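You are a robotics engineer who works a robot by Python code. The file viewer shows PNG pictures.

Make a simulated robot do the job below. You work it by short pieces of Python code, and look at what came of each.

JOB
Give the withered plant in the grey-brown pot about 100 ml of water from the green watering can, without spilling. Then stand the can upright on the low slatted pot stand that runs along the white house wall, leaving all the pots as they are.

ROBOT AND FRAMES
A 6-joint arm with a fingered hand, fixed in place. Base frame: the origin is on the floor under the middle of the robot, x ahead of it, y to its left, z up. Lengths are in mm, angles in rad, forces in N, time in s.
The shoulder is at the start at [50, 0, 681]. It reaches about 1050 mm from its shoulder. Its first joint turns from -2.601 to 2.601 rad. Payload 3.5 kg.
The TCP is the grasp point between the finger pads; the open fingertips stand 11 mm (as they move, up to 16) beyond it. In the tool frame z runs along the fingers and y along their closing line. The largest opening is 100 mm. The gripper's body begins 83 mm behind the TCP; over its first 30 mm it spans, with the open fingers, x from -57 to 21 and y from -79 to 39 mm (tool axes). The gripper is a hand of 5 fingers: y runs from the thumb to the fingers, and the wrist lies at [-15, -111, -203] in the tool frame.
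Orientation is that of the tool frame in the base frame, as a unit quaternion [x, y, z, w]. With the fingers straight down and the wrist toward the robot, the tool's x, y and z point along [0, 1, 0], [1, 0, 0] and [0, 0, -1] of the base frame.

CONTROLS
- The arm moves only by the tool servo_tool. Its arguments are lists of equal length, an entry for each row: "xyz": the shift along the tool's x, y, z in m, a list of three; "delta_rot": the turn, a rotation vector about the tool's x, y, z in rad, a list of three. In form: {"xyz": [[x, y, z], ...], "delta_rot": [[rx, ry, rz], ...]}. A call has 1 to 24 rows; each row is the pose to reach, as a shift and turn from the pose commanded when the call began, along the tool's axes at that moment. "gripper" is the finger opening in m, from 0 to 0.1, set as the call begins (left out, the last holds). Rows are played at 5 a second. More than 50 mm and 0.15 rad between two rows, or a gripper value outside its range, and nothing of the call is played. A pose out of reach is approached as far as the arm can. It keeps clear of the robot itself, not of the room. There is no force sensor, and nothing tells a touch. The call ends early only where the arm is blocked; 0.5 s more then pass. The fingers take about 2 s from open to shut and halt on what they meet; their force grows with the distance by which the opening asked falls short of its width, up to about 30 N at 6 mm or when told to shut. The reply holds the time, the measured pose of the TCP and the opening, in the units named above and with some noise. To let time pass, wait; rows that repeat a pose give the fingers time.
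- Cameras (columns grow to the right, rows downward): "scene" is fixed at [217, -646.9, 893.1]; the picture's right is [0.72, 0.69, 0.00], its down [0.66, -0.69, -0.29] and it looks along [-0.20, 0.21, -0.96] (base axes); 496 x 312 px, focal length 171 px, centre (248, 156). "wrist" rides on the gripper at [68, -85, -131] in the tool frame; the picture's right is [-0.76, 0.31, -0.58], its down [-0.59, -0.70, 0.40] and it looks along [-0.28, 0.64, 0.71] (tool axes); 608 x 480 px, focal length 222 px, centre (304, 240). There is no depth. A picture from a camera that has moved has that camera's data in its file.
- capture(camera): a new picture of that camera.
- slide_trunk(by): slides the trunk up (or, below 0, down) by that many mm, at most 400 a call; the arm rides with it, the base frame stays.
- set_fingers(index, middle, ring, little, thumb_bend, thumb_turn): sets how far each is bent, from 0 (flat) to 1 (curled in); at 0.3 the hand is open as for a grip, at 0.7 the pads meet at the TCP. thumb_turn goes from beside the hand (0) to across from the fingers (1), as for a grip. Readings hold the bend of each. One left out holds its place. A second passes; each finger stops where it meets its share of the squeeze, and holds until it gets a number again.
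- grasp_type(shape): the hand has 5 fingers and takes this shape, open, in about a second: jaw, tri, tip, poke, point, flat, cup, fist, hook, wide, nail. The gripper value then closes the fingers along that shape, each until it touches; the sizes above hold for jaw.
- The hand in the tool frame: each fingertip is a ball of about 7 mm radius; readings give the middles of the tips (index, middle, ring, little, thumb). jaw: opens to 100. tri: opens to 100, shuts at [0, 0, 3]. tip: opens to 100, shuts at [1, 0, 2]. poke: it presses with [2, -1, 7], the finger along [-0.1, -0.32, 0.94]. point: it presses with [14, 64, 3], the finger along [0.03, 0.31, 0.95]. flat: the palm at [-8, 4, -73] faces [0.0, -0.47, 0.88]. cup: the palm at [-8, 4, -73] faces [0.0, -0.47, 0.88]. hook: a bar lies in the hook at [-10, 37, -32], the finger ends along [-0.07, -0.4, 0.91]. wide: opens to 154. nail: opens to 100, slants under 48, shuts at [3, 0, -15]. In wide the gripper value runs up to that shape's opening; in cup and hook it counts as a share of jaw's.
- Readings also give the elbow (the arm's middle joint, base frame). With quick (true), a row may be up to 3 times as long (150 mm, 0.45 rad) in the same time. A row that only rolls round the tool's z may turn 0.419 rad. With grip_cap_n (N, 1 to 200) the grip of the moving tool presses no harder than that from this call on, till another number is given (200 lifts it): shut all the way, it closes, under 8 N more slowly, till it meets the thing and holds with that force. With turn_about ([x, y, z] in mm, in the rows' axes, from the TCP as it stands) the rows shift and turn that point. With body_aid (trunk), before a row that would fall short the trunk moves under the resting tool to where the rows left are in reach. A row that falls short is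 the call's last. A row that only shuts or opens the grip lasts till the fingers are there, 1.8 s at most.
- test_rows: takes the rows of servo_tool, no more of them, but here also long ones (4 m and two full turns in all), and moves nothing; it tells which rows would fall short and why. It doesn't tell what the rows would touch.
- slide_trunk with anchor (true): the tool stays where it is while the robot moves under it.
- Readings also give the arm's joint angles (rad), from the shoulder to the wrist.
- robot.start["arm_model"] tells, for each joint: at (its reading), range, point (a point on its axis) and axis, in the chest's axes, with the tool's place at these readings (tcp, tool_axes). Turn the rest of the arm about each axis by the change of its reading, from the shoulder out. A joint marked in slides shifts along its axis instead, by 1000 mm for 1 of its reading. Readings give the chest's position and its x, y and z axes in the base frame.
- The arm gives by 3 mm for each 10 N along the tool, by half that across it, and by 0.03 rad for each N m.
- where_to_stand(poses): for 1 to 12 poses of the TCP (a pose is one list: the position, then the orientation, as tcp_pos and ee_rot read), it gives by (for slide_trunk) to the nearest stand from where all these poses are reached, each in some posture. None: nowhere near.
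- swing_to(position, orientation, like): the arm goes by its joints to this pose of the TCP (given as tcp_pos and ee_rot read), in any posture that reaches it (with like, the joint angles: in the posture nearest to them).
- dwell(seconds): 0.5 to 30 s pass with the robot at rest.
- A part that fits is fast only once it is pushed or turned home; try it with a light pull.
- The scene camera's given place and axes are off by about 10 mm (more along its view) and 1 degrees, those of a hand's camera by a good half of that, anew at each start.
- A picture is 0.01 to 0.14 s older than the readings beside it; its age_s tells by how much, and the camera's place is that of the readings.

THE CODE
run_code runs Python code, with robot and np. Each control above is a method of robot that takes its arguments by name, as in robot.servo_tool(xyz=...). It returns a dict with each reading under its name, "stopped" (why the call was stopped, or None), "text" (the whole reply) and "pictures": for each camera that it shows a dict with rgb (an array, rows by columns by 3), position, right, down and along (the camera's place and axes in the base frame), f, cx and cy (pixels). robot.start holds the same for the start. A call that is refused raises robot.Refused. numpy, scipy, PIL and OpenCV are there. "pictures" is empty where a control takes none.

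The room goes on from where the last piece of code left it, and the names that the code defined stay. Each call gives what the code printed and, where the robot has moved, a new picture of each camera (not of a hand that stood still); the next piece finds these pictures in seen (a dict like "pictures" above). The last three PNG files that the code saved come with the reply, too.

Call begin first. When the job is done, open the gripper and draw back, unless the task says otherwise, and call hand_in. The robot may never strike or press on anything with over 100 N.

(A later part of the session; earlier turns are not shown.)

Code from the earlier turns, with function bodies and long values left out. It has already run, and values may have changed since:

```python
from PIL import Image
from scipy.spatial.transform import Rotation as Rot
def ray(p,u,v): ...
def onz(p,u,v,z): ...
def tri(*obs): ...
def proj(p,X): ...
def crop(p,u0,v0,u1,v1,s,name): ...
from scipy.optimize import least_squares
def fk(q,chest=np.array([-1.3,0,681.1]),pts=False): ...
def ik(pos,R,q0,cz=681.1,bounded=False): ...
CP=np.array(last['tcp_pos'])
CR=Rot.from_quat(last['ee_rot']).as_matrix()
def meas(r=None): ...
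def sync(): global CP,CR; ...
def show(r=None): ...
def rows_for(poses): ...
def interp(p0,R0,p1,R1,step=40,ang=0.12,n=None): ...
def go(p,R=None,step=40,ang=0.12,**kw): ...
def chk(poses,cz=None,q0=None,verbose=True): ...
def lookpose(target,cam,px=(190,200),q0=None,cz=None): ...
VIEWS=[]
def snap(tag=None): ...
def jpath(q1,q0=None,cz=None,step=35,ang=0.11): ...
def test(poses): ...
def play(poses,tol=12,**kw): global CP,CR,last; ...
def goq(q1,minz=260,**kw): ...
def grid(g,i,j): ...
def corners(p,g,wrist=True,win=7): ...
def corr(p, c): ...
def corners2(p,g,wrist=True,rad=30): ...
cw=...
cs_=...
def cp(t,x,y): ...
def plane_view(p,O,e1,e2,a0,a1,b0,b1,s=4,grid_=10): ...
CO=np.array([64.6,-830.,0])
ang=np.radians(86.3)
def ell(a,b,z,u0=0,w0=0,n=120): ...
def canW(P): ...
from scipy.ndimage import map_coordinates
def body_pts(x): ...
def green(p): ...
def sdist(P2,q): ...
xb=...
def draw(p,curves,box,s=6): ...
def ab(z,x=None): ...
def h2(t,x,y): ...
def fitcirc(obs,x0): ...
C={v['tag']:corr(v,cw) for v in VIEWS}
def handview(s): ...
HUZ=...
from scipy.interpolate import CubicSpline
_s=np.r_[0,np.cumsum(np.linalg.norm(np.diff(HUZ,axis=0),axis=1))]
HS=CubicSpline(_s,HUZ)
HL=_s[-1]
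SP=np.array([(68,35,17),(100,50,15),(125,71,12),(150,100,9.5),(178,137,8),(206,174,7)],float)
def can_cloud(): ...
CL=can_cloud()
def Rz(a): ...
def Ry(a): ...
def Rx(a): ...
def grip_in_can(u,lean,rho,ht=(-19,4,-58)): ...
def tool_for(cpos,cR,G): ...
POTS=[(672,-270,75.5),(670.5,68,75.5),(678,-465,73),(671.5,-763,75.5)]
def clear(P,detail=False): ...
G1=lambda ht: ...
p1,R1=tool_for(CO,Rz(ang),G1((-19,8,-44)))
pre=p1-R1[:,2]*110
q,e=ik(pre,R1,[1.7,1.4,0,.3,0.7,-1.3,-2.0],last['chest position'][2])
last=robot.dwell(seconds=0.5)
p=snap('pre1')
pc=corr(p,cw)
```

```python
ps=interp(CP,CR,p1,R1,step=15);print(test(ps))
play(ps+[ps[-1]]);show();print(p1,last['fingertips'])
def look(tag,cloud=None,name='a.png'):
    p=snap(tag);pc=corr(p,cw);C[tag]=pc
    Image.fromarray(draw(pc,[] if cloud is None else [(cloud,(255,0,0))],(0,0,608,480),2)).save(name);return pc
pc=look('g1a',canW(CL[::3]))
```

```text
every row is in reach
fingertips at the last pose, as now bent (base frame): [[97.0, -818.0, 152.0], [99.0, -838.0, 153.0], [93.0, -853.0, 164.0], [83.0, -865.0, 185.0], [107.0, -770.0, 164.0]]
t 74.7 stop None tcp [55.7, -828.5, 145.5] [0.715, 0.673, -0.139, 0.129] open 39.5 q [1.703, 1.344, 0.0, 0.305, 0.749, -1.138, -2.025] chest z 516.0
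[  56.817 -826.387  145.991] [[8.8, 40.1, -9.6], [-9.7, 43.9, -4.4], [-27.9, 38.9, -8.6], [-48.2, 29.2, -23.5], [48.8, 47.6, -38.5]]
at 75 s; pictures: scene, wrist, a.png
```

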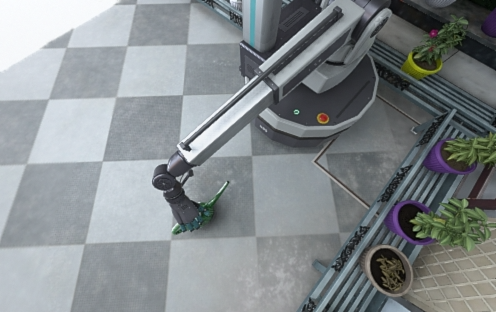

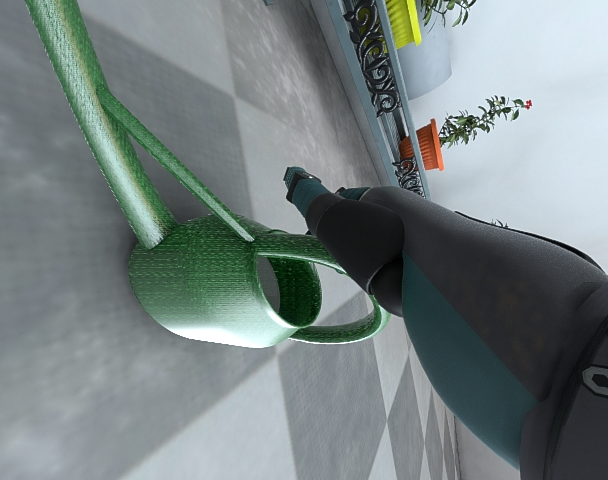

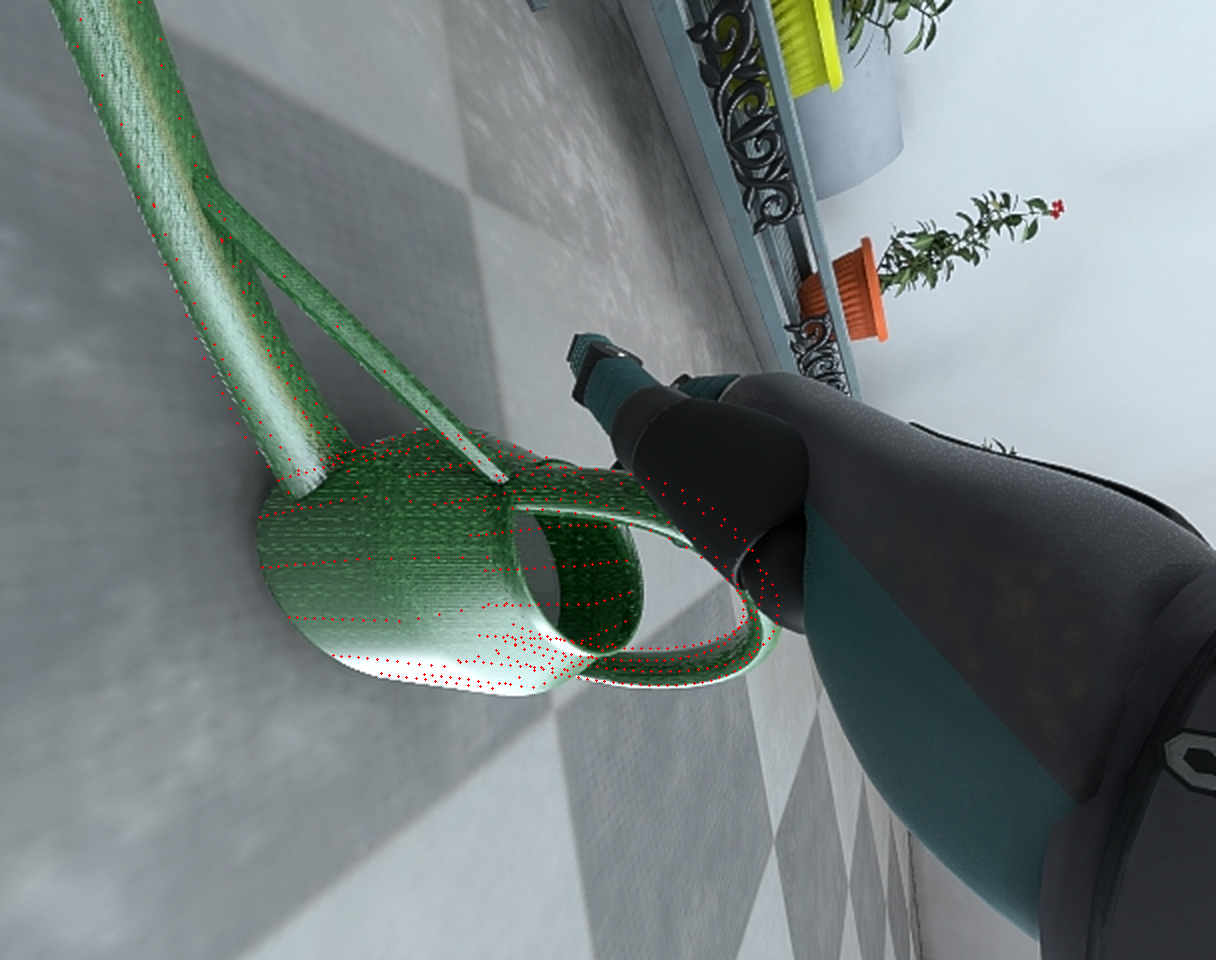

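```python
play([(CP,CR)]*5,gripper=0.05);print(last['bend'],last['fingertips'],last['opening'])
pc=look('g1b',canW(CL[::3]))
p2,_=tool_for(CO,Rz(ang),G1((-19,5,-55)))
ps=interp(CP,CR,p2,R1,step=5);play(ps+[ps[-1]]);show();print(p2,last['bend'])
pc=look('g1c',canW(CL[::3]),'b.png')
```

```text
[0.79, 0.76, 0.76, 0.74, 0.76, 0.13] [[7.2, 9.6, -21.0], [-10.3, 8.8, -16.4], [-26.9, 6.4, -19.6], [-45.3, 10.6, -27.0], [43.2, 51.2, -40.9]] 19.4
t 78.0 stop None tcp [58.0, -829.8, 135.4] [0.716, 0.672, -0.14, 0.13] open 19.6 q [1.698, 1.332, 0.0, 0.311, 0.75, -1.126, -2.03] chest z 516.0
[  59.545 -830.693  135.792] [0.77, 0.73, 0.75, 0.79, 0.73, 0.13]
at 78 s; pictures: scene, wrist, a.png, b.png
```

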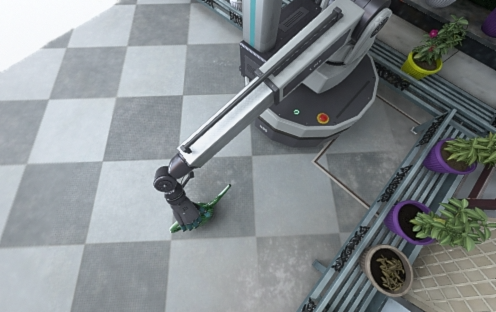

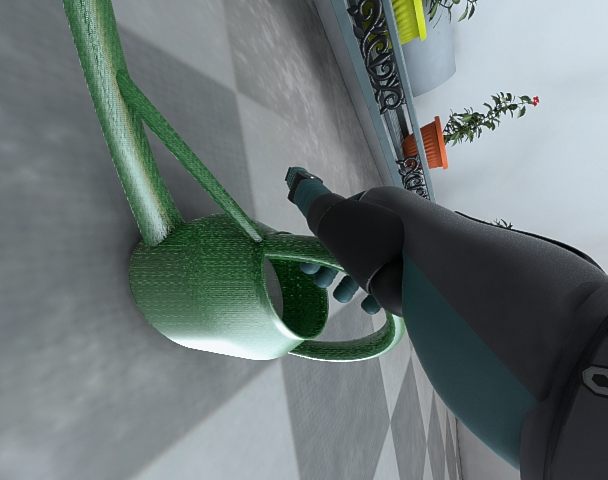

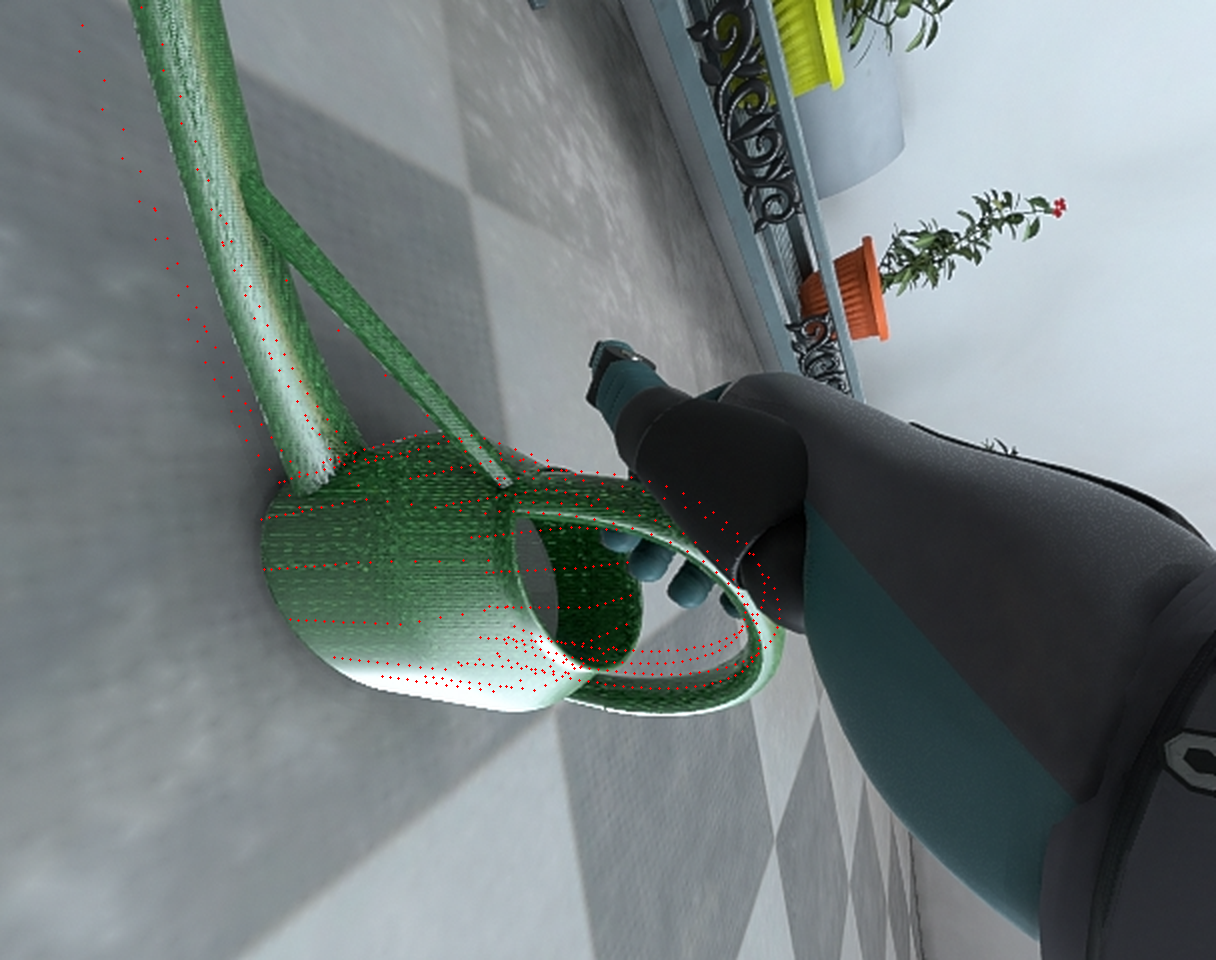

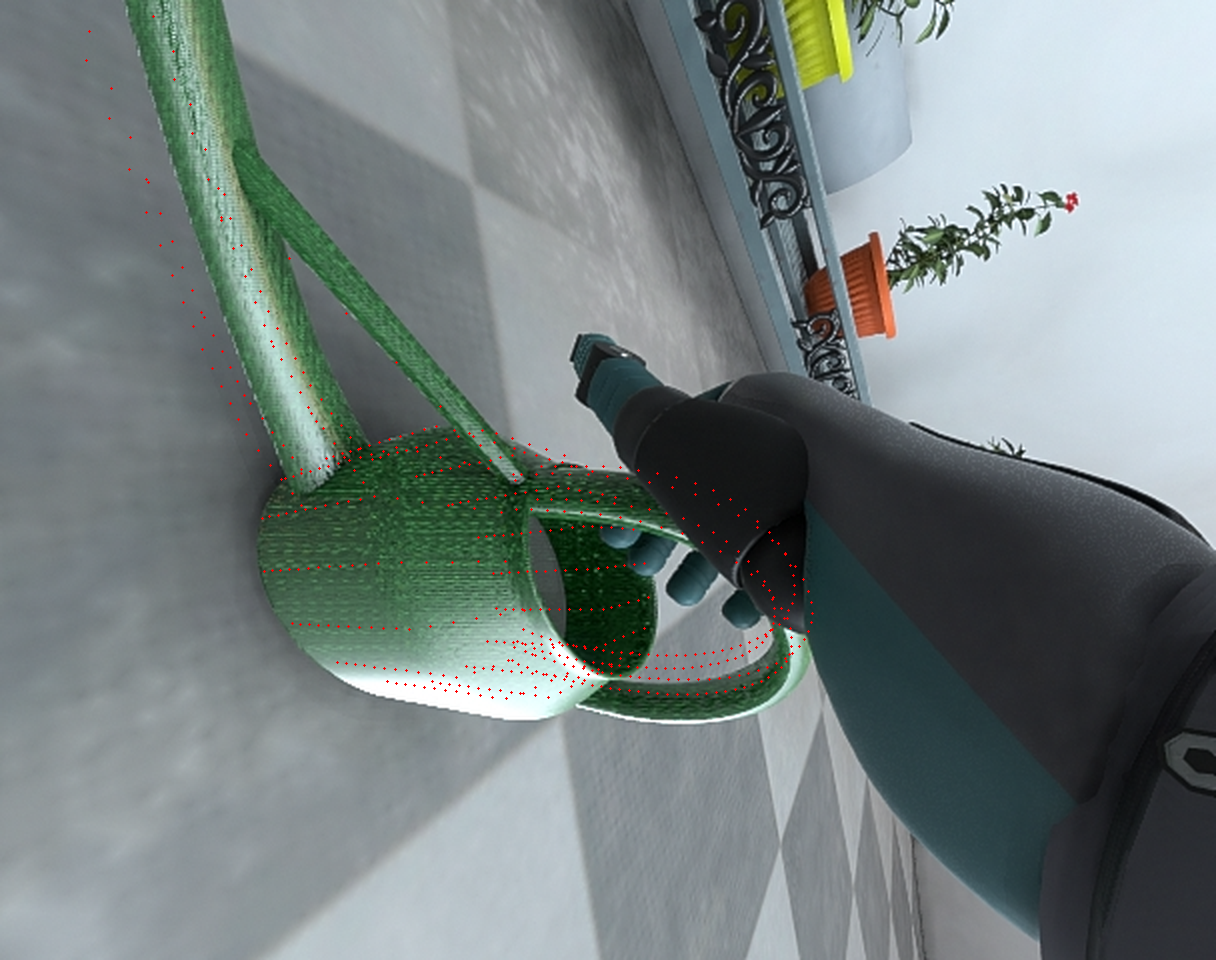

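```python
play([(CP,CR)]*5,gripper=0.025);print(last['bend'],last['fingertips'],last['opening'])
play([(CP,CR)]*8,gripper=0.0);show();print(last['bend'],last['fingertips'],last['opening'])
pc=look('g1d',canW(CL[::3]))
```

```text
[0.86, 0.84, 0.84, 0.83, 0.73, 0.13] [[7.1, 0.2, -30.0], [-10.3, 0.3, -26.1], [-26.5, -3.5, -29.7], [-43.4, -0.3, -36.0], [43.9, 50.6, -39.4]] 10.1
t 83.1 stop None tcp [58.2, -830.2, 135.3] [0.716, 0.672, -0.141, 0.129] open 3.9 q [1.698, 1.333, 0.0, 0.311, 0.75, -1.126, -2.028] chest z 516.0
[0.92, 0.96, 0.94, 0.85, 0.78, 0.13] [[7.4, -5.0, -37.6], [-10.3, -9.9, -42.6], [-27.3, -11.3, -43.9], [-43.0, -3.4, -37.2], [39.2, 51.4, -42.2]] 3.9
at 83 s; pictures: scene, wrist, a.png
```

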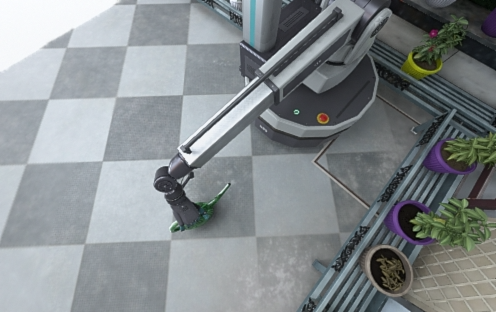

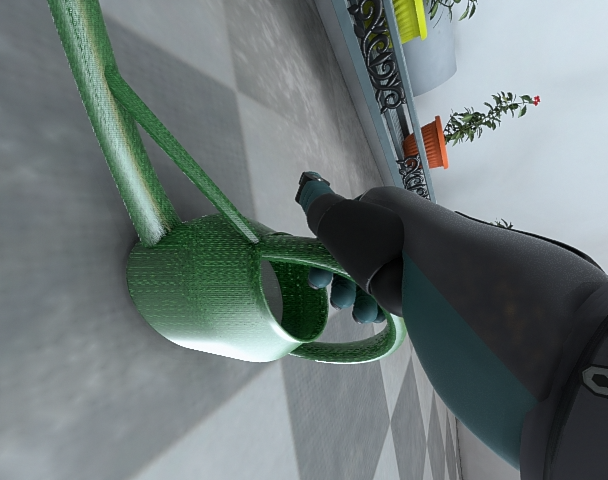

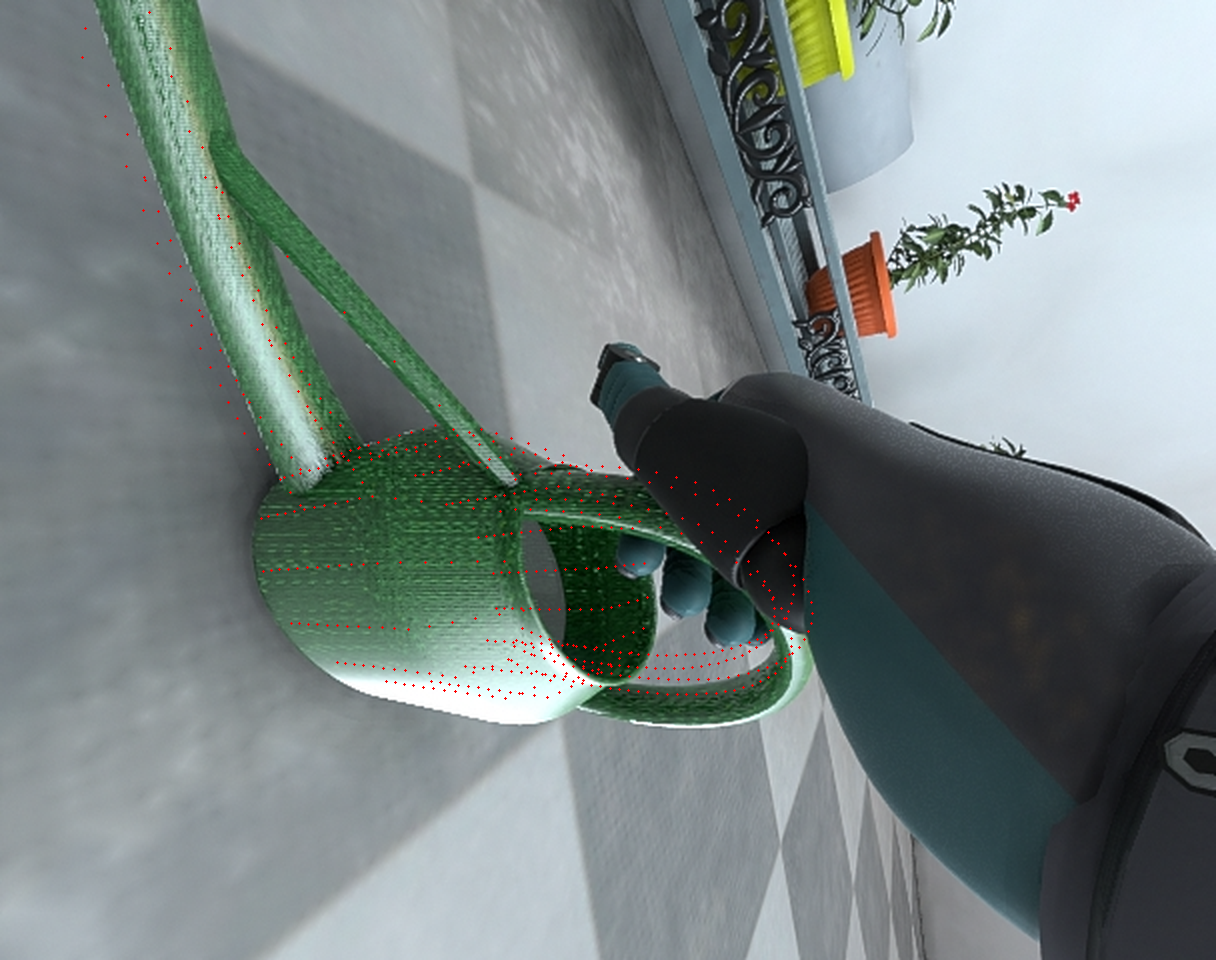

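```python
# model parameters: spout (6x3), strut (5), handle normal offsets (8) + radii(2), body(8), rim
MS=dict(sp=np.array([(72,37,15),(100,51,13),(125,72,11),(150,100,9.5),(178,137,8),(206,174,7)],float),st=np.array([127,113,4.]),hn=np.zeros(10),hr=np.array([10,6.]),b=xb[:8].copy())
def pack(M): return np.r_[M['sp'][:,1:].ravel(),M['st'],M['hn'],M['hr'],M['b']]
def unpack(x):
    return dict(sp=np.c_[MS['sp'][:,0],x[:12].reshape(6,2)],st=x[12:15],hn=x[15:25],hr=x[25:27],b=x[27:35])
def sil(M,cam):
    out=[];nr=[];W=np.array([0,1.,0])
    def tube(c,t,rw,rn):
        t=t/np.linalg.norm(t,axis=1)[:,None];n=np.cross(t,W);m=np.cross(t,c-cam);m/=np.linalg.norm(m,axis=1)[:,None]
        mw=m@W;mn=(m*n).sum(1);k=np.sqrt((rw*mw)**2+(rn*mn)**2)
        o=((rw**2*mw)[:,None]*W+(rn**2*mn)[:,None]*n)/k[:,None]
        out.extend([c+o,c-o]);nr.extend([m,-m])
    cs=CubicSpline(M['sp'][:,0],M['sp'][:,1:]);u=np.linspace(84,201,36);v=cs(u);dv=cs(u,1)
    tube(np.c_[u,0*u,v[:,0]],np.c_[1+0*u,0*u,dv[:,0]],v[:,1],v[:,1])
    u=np.linspace(58,138,20);sl=(M['st'][1]-M['st'][0])/100
    tube(np.c_[u,0*u,M['st'][0]+sl*(u-50)],np.c_[1+0*u,0*u,sl+0*u],M['st'][2]+0*u,M['st'][2]+0*u)
    s=np.linspace(10,HL-30,60);c=HS(s);d=HS(s,1);d/=np.linalg.norm(d,axis=1)[:,None];c=c+np.c_[d[:,1],-d[:,0]]*CubicSpline(np.linspace(0,HL,10),M['hn'])(s)[:,None]
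    tube(np.c_[c[:,0],0*s,c[:,1]],np.c_[d[:,0],0*s,d[:,1]],M['hr'][0]+0*s,M['hr'][1]+0*s)
    a0,b0,a1,b1,h1,a2,b2,h2=M['b']
    # side silhouettes of the two frusta
    for (A0,B0,z0,A1,B1,z1) in((a0,b0,4,a1,b1,h1),(a1,b1,h1,a2,b2,h2)):
        f=np.linspace(0.12,0.85,12);A=A0+(A1-A0)*f;B=B0+(B1-B0)*f;z=z0+(z1-z0)*f;k=((A0-A1)/(z1-z0)/A+(B0-B1)/(z1-z0)/B)/2
        X=cam[0]/A;Y=cam[1]/B;rr=np.hypot(X,Y);cc=np.clip((1-k*(cam[2]-z))/rr,-1,1)
        for sg in(1,-1):
            t=np.arctan2(Y,X)+sg*np.arccos(cc);n=np.c_[np.cos(t)/A,np.sin(t)/B,k]
            out.append(np.c_[A*np.cos(t),B*np.sin(t),z]);nr.append(n/np.linalg.norm(n,axis=1)[:,None])
    t=np.linspace(0,2*np.pi,60,endpoint=False)
    for A,B,z,zc in((a0-1,b0-1,2,60),(a1,b1,h1,60),(a2,b2,h2,h2)):
        c=np.c_[A*np.cos(t),B*np.sin(t),z+0*t];tt=np.c_[-A*np.sin(t),B*np.cos(t),0*t];m=np.cross(tt,c-cam);m/=np.linalg.norm(m,axis=1)[:,None]
        m*=np.sign(((c-[0,0,z])*m).sum(1))[:,None];out.append(c);nr.append(m)
    return np.vstack(out),np.vstack(nr)
def silimg(M,p,pos,R):
    P,N=sil(M,R.T@(p['position']-pos));P=P@R.T+pos;N=N@R.T
    u=proj(p,P);n=proj(p,P+0.1*N)-u;n/=np.linalg.norm(n,axis=1)[:,None]+1e-12
    return u,n,(P-p['position'])@p['along']
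def edges(M,p,pos,R,rng):
    u,n,dep=silimg(M,p,pos,R);r=p['rgb'].astype(float);G=r[...,1]-0.5*(r[...,0]+r[...,2]);Gn=G/(r.mean(2)+12);L=r.mean(2);H,W=G.shape
    teal=(r[...,2]-r[...,0])/(L+12)>0.3
    k=np.arange(-rng-2,rng+2.01,0.25);idx=[];pts=[]
    for i in range(len(u)):
        q=u[i]+k[:,None]*n[i]-0.5
        if dep[i]<20 or not(2<u[i,0]<W-2 and 2<u[i,1]<H-2) or q.min()<0 or q[:,0].max()>W-1 or q[:,1].max()>H-1: continue
        g_=map_coordinates(Gn,[q[:,1],q[:,0]],order=1);l_=map_coordinates(L,[q[:,1],q[:,0]],order=1)
        js=[j for j in range(8,len(k)-9) if g_[j]>=0.10>g_[j+1] and g_[j-8:j-3].mean()>0.16 and g_[j+6:j+9].mean()<0.07 and l_[j+6:j+9].mean()>60]
        if not js: continue
        j=min(js,key=lambda j:abs(k[j]))
        dl=np.gradient(l_)[j-6:j+7];
        if dl.max()>3:
            m=dl.argmax();w=np.maximum(dl-0.5*dl.max(),0)*(abs(np.arange(13)-m)<4);kk=k[j-6:j+7]@w/w.sum()
        else: continue
        idx.append(i);pts.append(u[i]+kk*n[i])
    return np.array(idx,int),np.array(pts).reshape(-1,2)
def eres(M,p,pos,R,e):
    u,n,_=silimg(M,p,pos,R);return ((u[e[0]]-e[1])*n[e[0]]).sum(1)
tags=['can1','top','left','right','right2','profile','high','pre1','g1a']
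C['pre1']=corr([v for v in VIEWS if v['tag']=='pre1'][0],cw)
M=unpack(pack(MS));x0=pack(MS);xx=np.r_[x0,0,0,0,np.zeros(2*len(tags))]
for it in range(3):
    ES=[edges(M,C[t],CO+[xx[35],xx[36],0],Rz(ang+xx[37]/200),4 if it==0 else 2) for t in tags]
    def f(x):
        M=unpack(x);pos=CO+[x[35],x[36],0];R=Rz(ang+x[37]/200)
        return np.concatenate([eres(M,dict(C[t],cx=304+x[38+2*k],cy=240+x[39+2*k]),pos,R,e) for k,(t,e) in enumerate(zip(tags,ES))]+[(x[:35]-x0)/4,x[38:]*3])
    s=least_squares(f,xx,loss='soft_l1',f_scale=0.4,max_nfev=15);xx=s.x;M=unpack(xx);print(np.median(abs(s.fun)),[len(e[0]) for e in ES])
print(M,xx[35:])
```

```text
0.3690246916518222 [151, 139, 252, 131, 260, 243, 317, 149, 155]
0.32216214639426766 [120, 110, 242, 118, 237, 241, 297, 144, 123]
0.3110902983786317 [121, 114, 246, 120, 239, 217, 298, 143, 122]
{'sp': array([[ 72.   ,  37.207,  15.298],
       [100.   ,  57.17 ,  11.666],
       [125.   ,  79.072,  10.187],
       [150.   , 104.862,   8.64 ],
       [178.   , 138.396,   7.253],
       [206.   , 175.32 ,   6.565]]), 'st': array([128.757, 114.772,   4.169]), 'hn': array([ 0.044, -0.757,  0.662,  0.904,  0.268, -0.029,  0.387, -0.176, -3.349, -1.475]), 'hr': array([8.444, 5.934]), 'b': array([ 75.099,  51.434,  69.862,  47.68 ,  94.49 ,  45.134,  31.381, 137.204])} [-0.216  1.53  -0.378  0.557 -0.025  0.16   0.275 -0.303  0.574  0.401 -0.336 -0.419  0.236 -1.173 -0.392 -0.104  0.335  0.008  0.254  0.67   0.918]
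at 83 s; pictures: none, as the robot has not moved
```

```python
def fitpose(ps,pos,R,rngs=(14,8,4,2,2),wr=(30,0.3)):
    ps=ps if isinstance(ps,list) else [ps];pos=np.array(pos,float);piv=np.array([0,0,130.])
    for rng in rngs:
        ES=[edges(M,p,pos,R,rng) for p in ps]
        def ap(x):
            R2=R@Rot.from_rotvec(x[3:]/100).as_matrix();return pos+R@piv+x[:3]-R2@piv,R2
        s=least_squares(lambda x:np.concatenate([eres(M,p,*ap(x),e) for p,e in zip(ps,ES)]+[x[:3]/wr[0],x[3:]/100/wr[1]]),np.zeros(6),loss='soft_l1',f_scale=max(0.4,rng/6))
        pos,R=ap(s.x)
    return pos,R,(round(float(np.median(abs(s.fun))),2),[len(e[0]) for e in ES])
def ypr(R): return np.degrees(Rot.from_matrix(R).as_euler('ZYX'))
def overlay(p,pos,R,name='a.png',box=(0,0,608,480),s=2,extra=[]):
    P,N=sil(M,R.T@(p['position']-pos));Image.fromarray(draw(p,[(P@R.T+pos,(255,0,0))]+extra,box,s)).save(name)
def inhand(pos,R,p):
    tp,tR=p['tool'];return R.T@(tp-pos),R.T@tR
cpos,cR,e=fitpose(C['g1a'],CO,Rz(ang));print(cpos,ypr(cR),e)
cpos,cR,e=fitpose(C['g1d'],CO+[-8,0,0],Rz(ang-0.1));print(cpos,ypr(cR),e);overlay(C['g1d'],cpos,cR)
G=inhand(cpos,cR,C['g1d'])
def cannow():
    tp,tR=meas();R=tR@G[1].T;return tp-R@G[0],R
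def track(tag,name='b.png',**kw):
    global G,cpos,cR
    p=corr(snap(tag),cw);C[tag]=p
    cpos,cR,e=fitpose(p,*cannow(),**kw);G2=inhand(cpos,cR,p)
    print(tag,'can',cpos,'ypr',ypr(cR),e,'slip deg',np.degrees(Rot.from_matrix(G[1]@G2[1].T).as_rotvec()),'bend',last['bend']);G=G2
    if name: overlay(p,cpos,cR,name)
    return p
go(CP+[0,3,25.],step=5);last=robot.dwell(seconds=1.0);track('lift1');
```

```text
[  63.432 -828.133    1.705] [86.433 -0.405 -0.119] (0.31, [156])
[  58.68  -828.054    0.962] [81.325  0.265 -0.745] (0.25, [138])
t 84.8 stop None tcp [59.2, -828.0, 161.1] [0.716, 0.672, -0.139, 0.13] open 2.5 q [1.7, 1.363, 0.0, 0.302, 0.744, -1.15, -2.007] chest z 516.2
lift1 can [  56.287 -840.623   13.22 ] ypr [82.304  4.471  4.639] (0.41, [60]) slip deg [5.571 4.343 0.796] bend [1.0, 1.0, 0.99, 0.89, 0.78, 0.13]
at 86 s; pictures: scene, wrist, a.png, b.png
```

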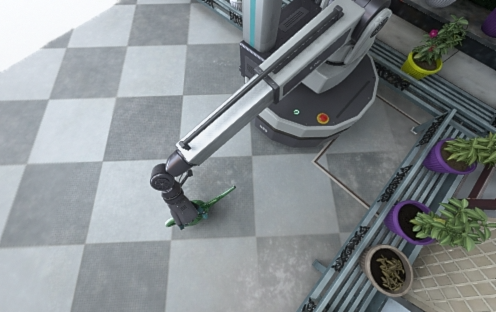

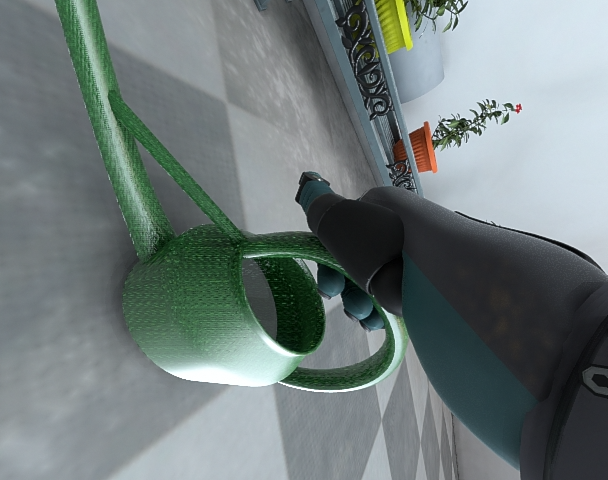

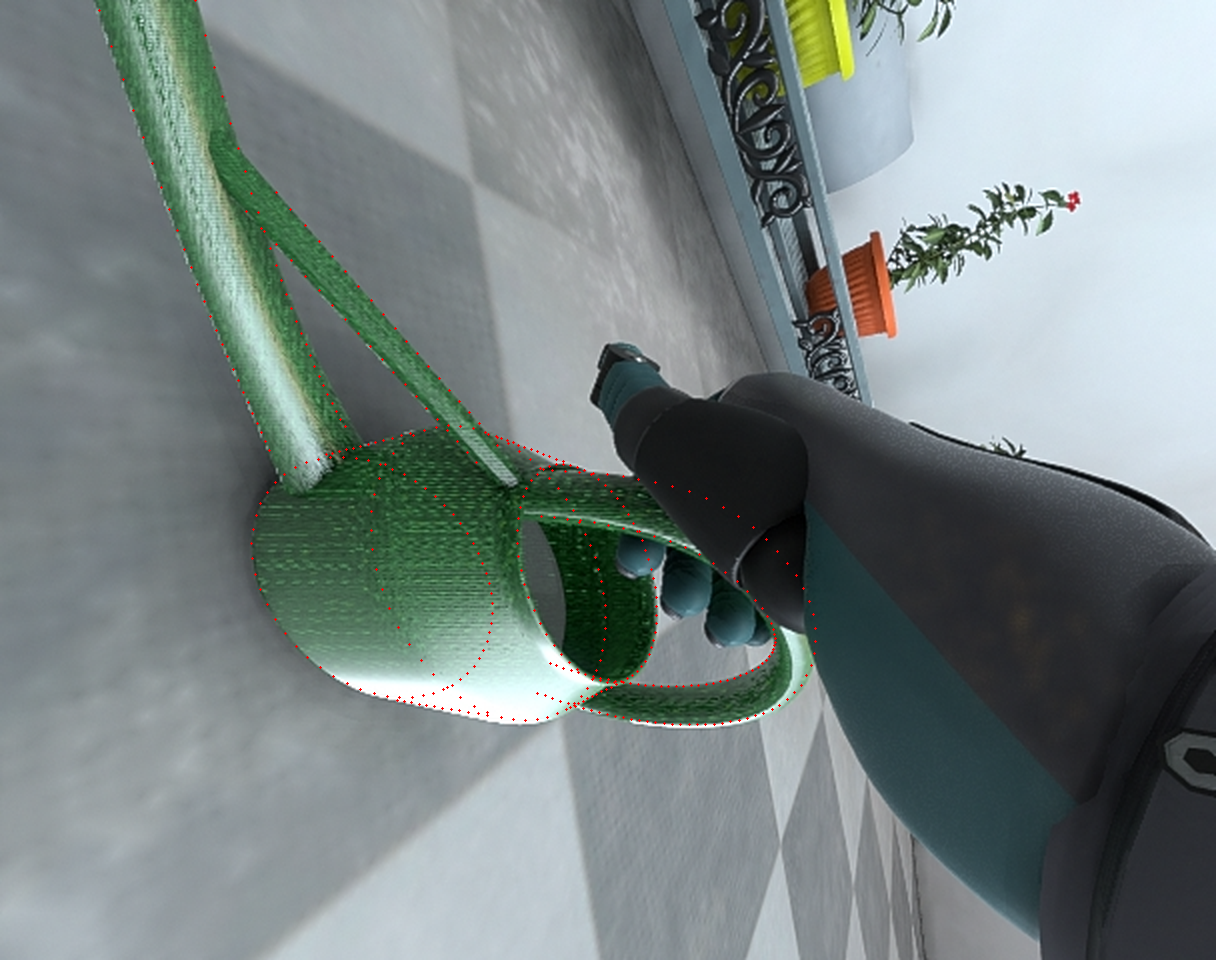

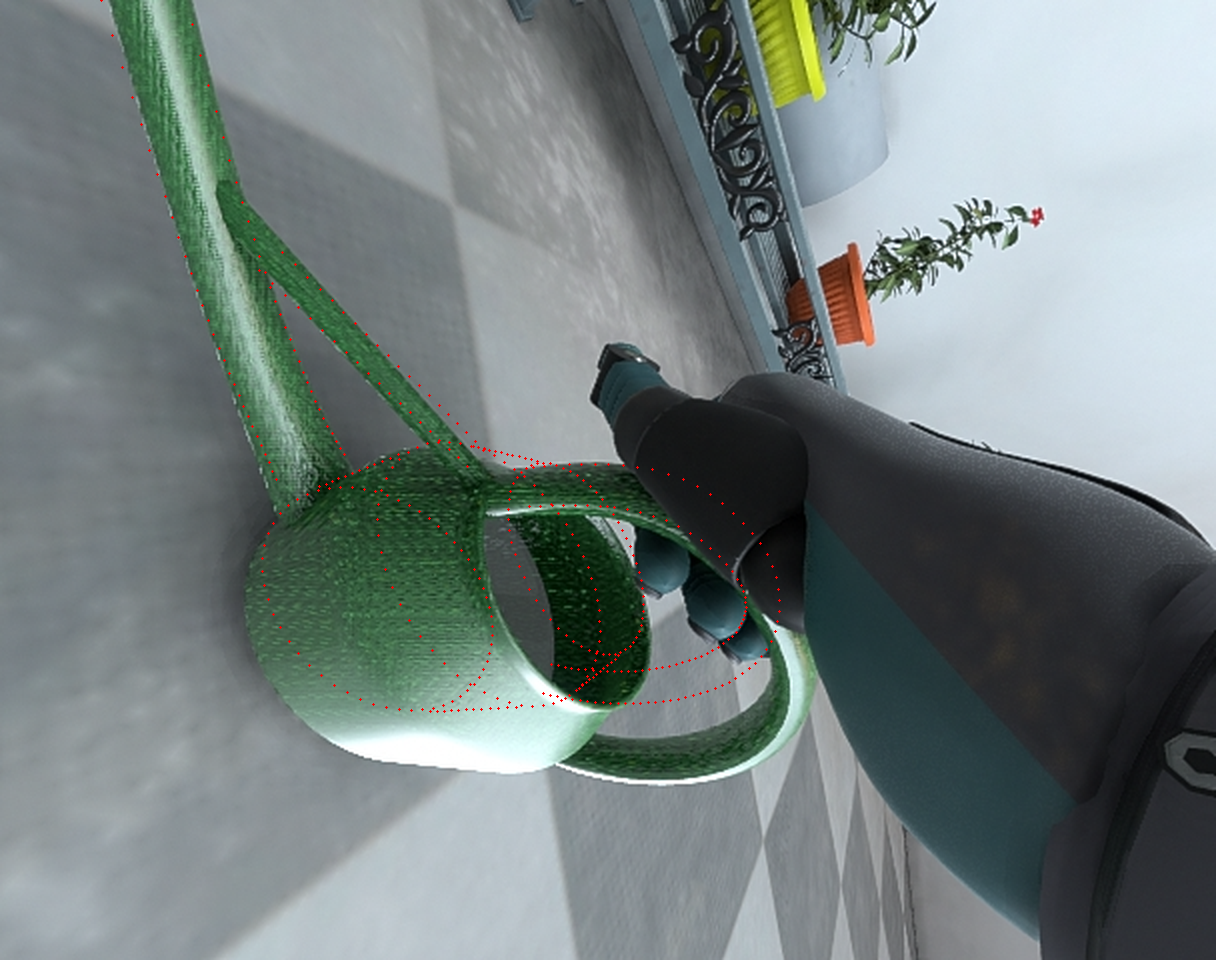

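```python
def multifit(p,pos,R,n=14,sd=0.12,seed=0):
    rs=np.random.RandomState(seed);best=None;piv=np.array([0,0,190.])
    for k in range(n):
        R2=R@Rot.from_rotvec(rs.randn(3)*sd*(k>0)).as_matrix();p2=pos+R@piv-R2@piv
        try: a=fitpose(p,p2,R2,rngs=(25,14,8,4,2))
        except Exception as ex: continue
        if best is None or sum(a[2][1])>sum(best[2][1]): best=a
    return best
p=C['lift1'];cpos,cR,e=multifit(p,CO+[-10,-5,25],Rz(ang-0.25));print(cpos,ypr(cR),e);overlay(p,cpos,cR);G=inhand(cpos,cR,p)
s=corr(seen['scene'],cs_);overlay(s,cpos,cR,'b.png',(140,160,260,260),8)
ss=np.linspace(20,130,12);c=HS(ss);print((np.c_[c[:,0],0*ss,c[:,1]]-G[0])@G[1])
```

```text
[  38.68  -837.912   27.692] [73.124  9.362  1.548] (0.25, [164])
[[ 41.633  -2.3   -24.783]
 [ 36.644  -2.369 -33.441]
 [ 30.835  -2.657 -41.709]
 [ 24.013  -3.255 -49.157]
 [ 16.014  -4.286 -54.999]
 [  6.848  -5.812 -58.688]
 [ -2.962  -7.694 -60.456]
 [-12.837  -9.772 -60.637]
 [-22.494 -11.98  -59.277]
 [-31.767 -14.288 -56.331]
 [-40.494 -16.644 -51.951]
 [-48.512 -18.987 -46.358]]
at 86 s; pictures: a.png, b.png
```

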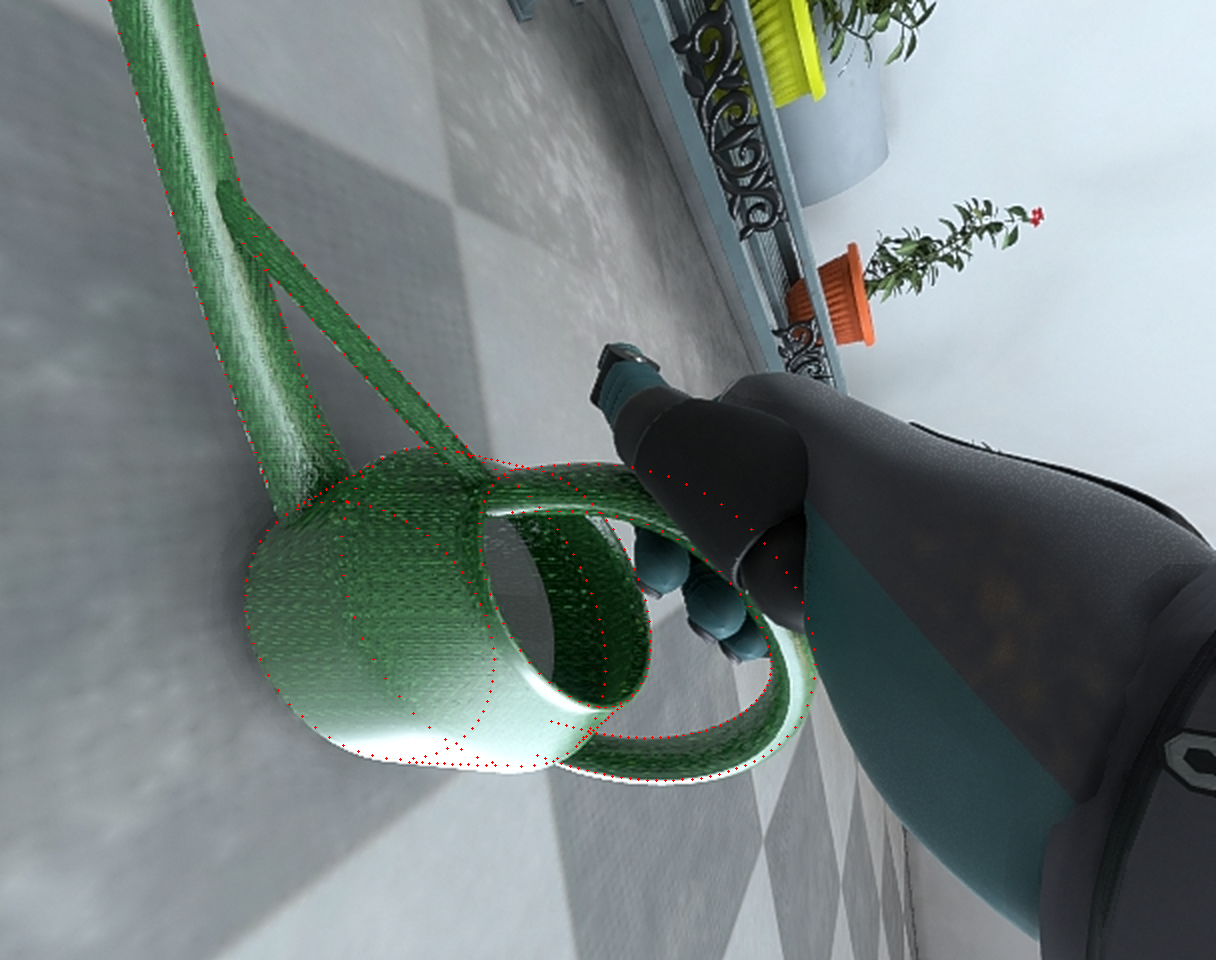

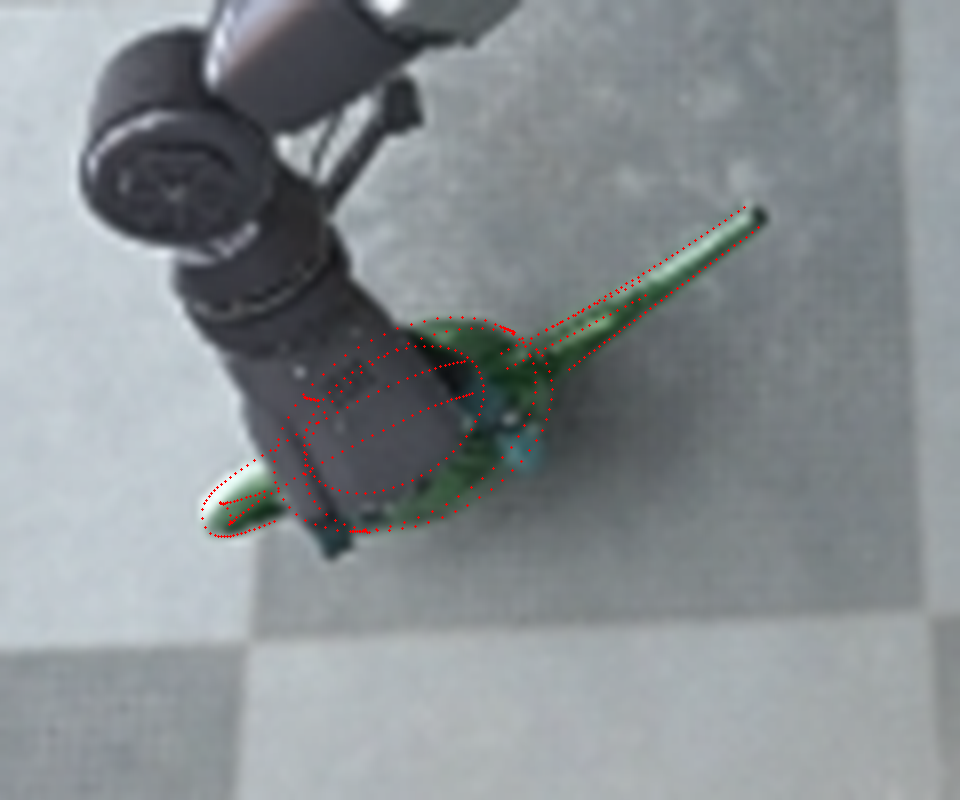

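```python
def smooth(n):
    t=np.arange(1,n+1)/n; return t*t*(3-2*t)
def canpath(p0,R0,p1,R1,n,piv=np.array([0,0,100.]),Gx=None):
    Gx=Gx or G;a=p0+R0@piv;b=np.array(p1,float)+R1@piv;rv=Rot.from_matrix(R0.T@R1).as_rotvec();out=[]
    for s in smooth(n):
        R=R0@Rot.from_rotvec(rv*s).as_matrix();out.append(tool_for(a+(b-a)*s-R@piv,R,Gx))
    return out
def cancmd():
    R=CR@G[1].T;return CP-R@G[0],R
def mvcan(p1,R1,n,piv=np.array([0,0,100.]),**kw):
    # shifts the commanded pose by the change wanted for the can as measured
    p0,R0=cannow();tp,tR=meas();dp=CP-tp;dR=CR@tR.T
    ps=[(p+dp,dR@R) for p,R in canpath(p0,R0,p1,R1,n,piv)]
    ok,q=chk(ps,verbose=False)
    if not ok: chk(ps);print('not moved');return False
    for i in range(0,len(ps),24):
        t=test(ps[i:i+24])
        if not t.startswith('every'): print(t);return False
        if not play(ps[i:i+24],**kw): return False
    show();return True
def E(y,p=0,r=0): return Rot.from_euler('ZYX',[y,p,r],degrees=True).as_matrix()
mvcan([70,-780,70],E(73),14);last=robot.dwell(seconds=1.0);track('lift2');
```

```text
t 89.1 stop None tcp [79.5, -790.2, 202.5] [0.729, 0.675, -0.061, 0.1] open 0.0 q [1.691, 1.415, 0.0, 0.284, 0.749, -1.307, -1.855] chest z 516.2
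lift2 can [  51.853 -802.885   77.488] ypr [67.377  8.517  1.675] (0.36, [178]) slip deg [ 2.053  8.644 -5.673] bend [1.0, 1.0, 1.0, 0.97, 0.78, 0.13]
at 90 s; pictures: scene, wrist, b.png
```

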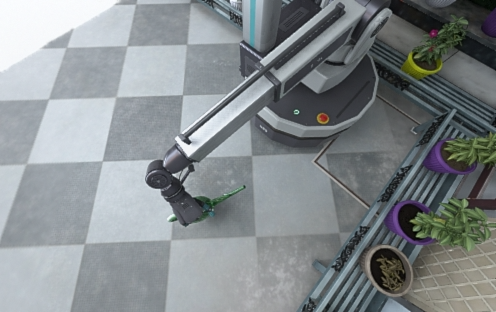

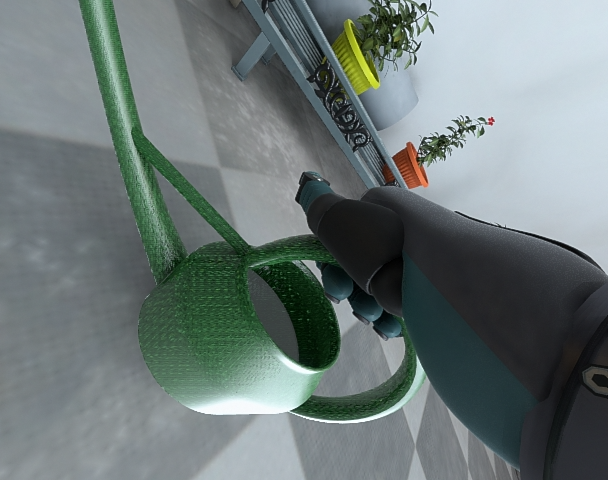

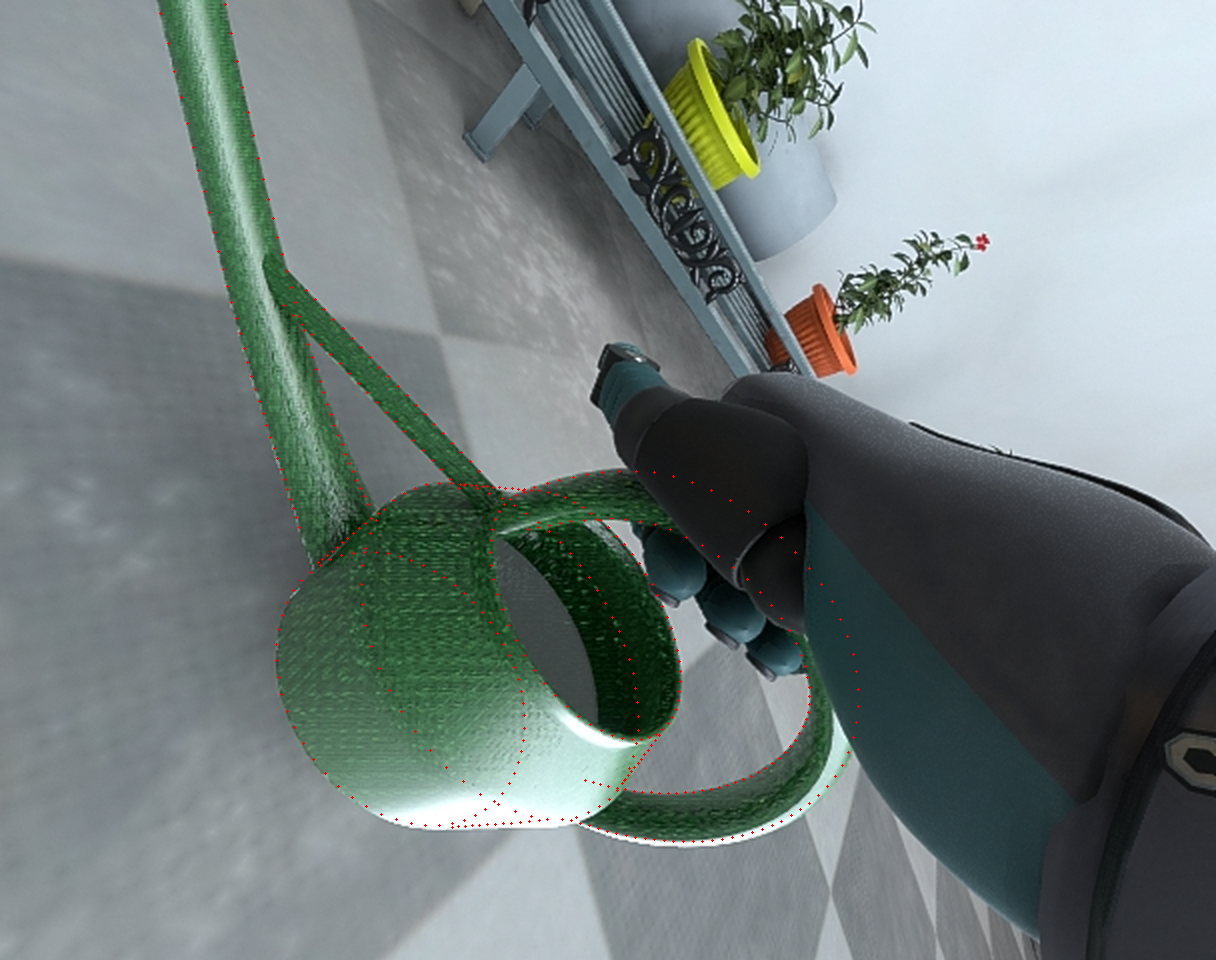

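```python
def handle_in_tool():
    ss=np.linspace(20,160,15);c=HS(ss);print(np.c_[ss,c[:,0],(np.c_[c[:,0],0*ss,c[:,1]]-G[0])@G[1]].round(0));print('can axes in tool',G[1].round(2).tolist())
handle_in_tool();print(last['fingertips'])
last=robot.dwell(seconds=3);track('lift3');print(last['fingertips'])
```

```text
[[ 20.  38.  36.  -2. -26.]
 [ 30.  35.  32.  -2. -35.]
 [ 40.  31.  28.  -2. -44.]
 [ 50.  26.  22.  -2. -53.]
 [ 60.  19.  15.  -3. -60.]
 [ 70.  11.   6.  -5. -65.]
 [ 80.   2.  -3.  -7. -68.]
 [ 90.  -8. -12. -10. -70.]
 [100. -18. -22. -13. -70.]
 [110. -28. -31. -16. -69.]
 [120. -38. -40. -19. -66.]
 [130. -47. -49. -23. -62.]
 [140. -56. -57. -26. -57.]
 [150. -64. -64. -29. -50.]
 [160. -71. -70. -32. -43.]]
can axes in tool [[0.95, 0.31, -0.05], [0.3, -0.94, -0.16], [-0.09, 0.14, -0.99]]
[[5.6, -16.7, -56.3], [-9.2, -20.7, -61.1], [-25.6, -21.1, -60.8], [-42.4, -12.9, -52.4], [39.2, 51.4, -42.2]]
lift3 can [  53.278 -802.738   77.541] ypr [67.716  8.325  1.329] (0.27, [181]) slip deg [-0.395 -0.183  0.34 ] bend [1.0, 1.0, 1.0, 0.97, 0.78, 0.13]
[[5.6, -16.7, -56.3], [-9.2, -20.7, -61.1], [-25.6, -21.1, -60.8], [-42.4, -12.9, -52.4], [39.2, 51.4, -42.2]]
at 93 s; pictures: scene, wrist, b.png
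```

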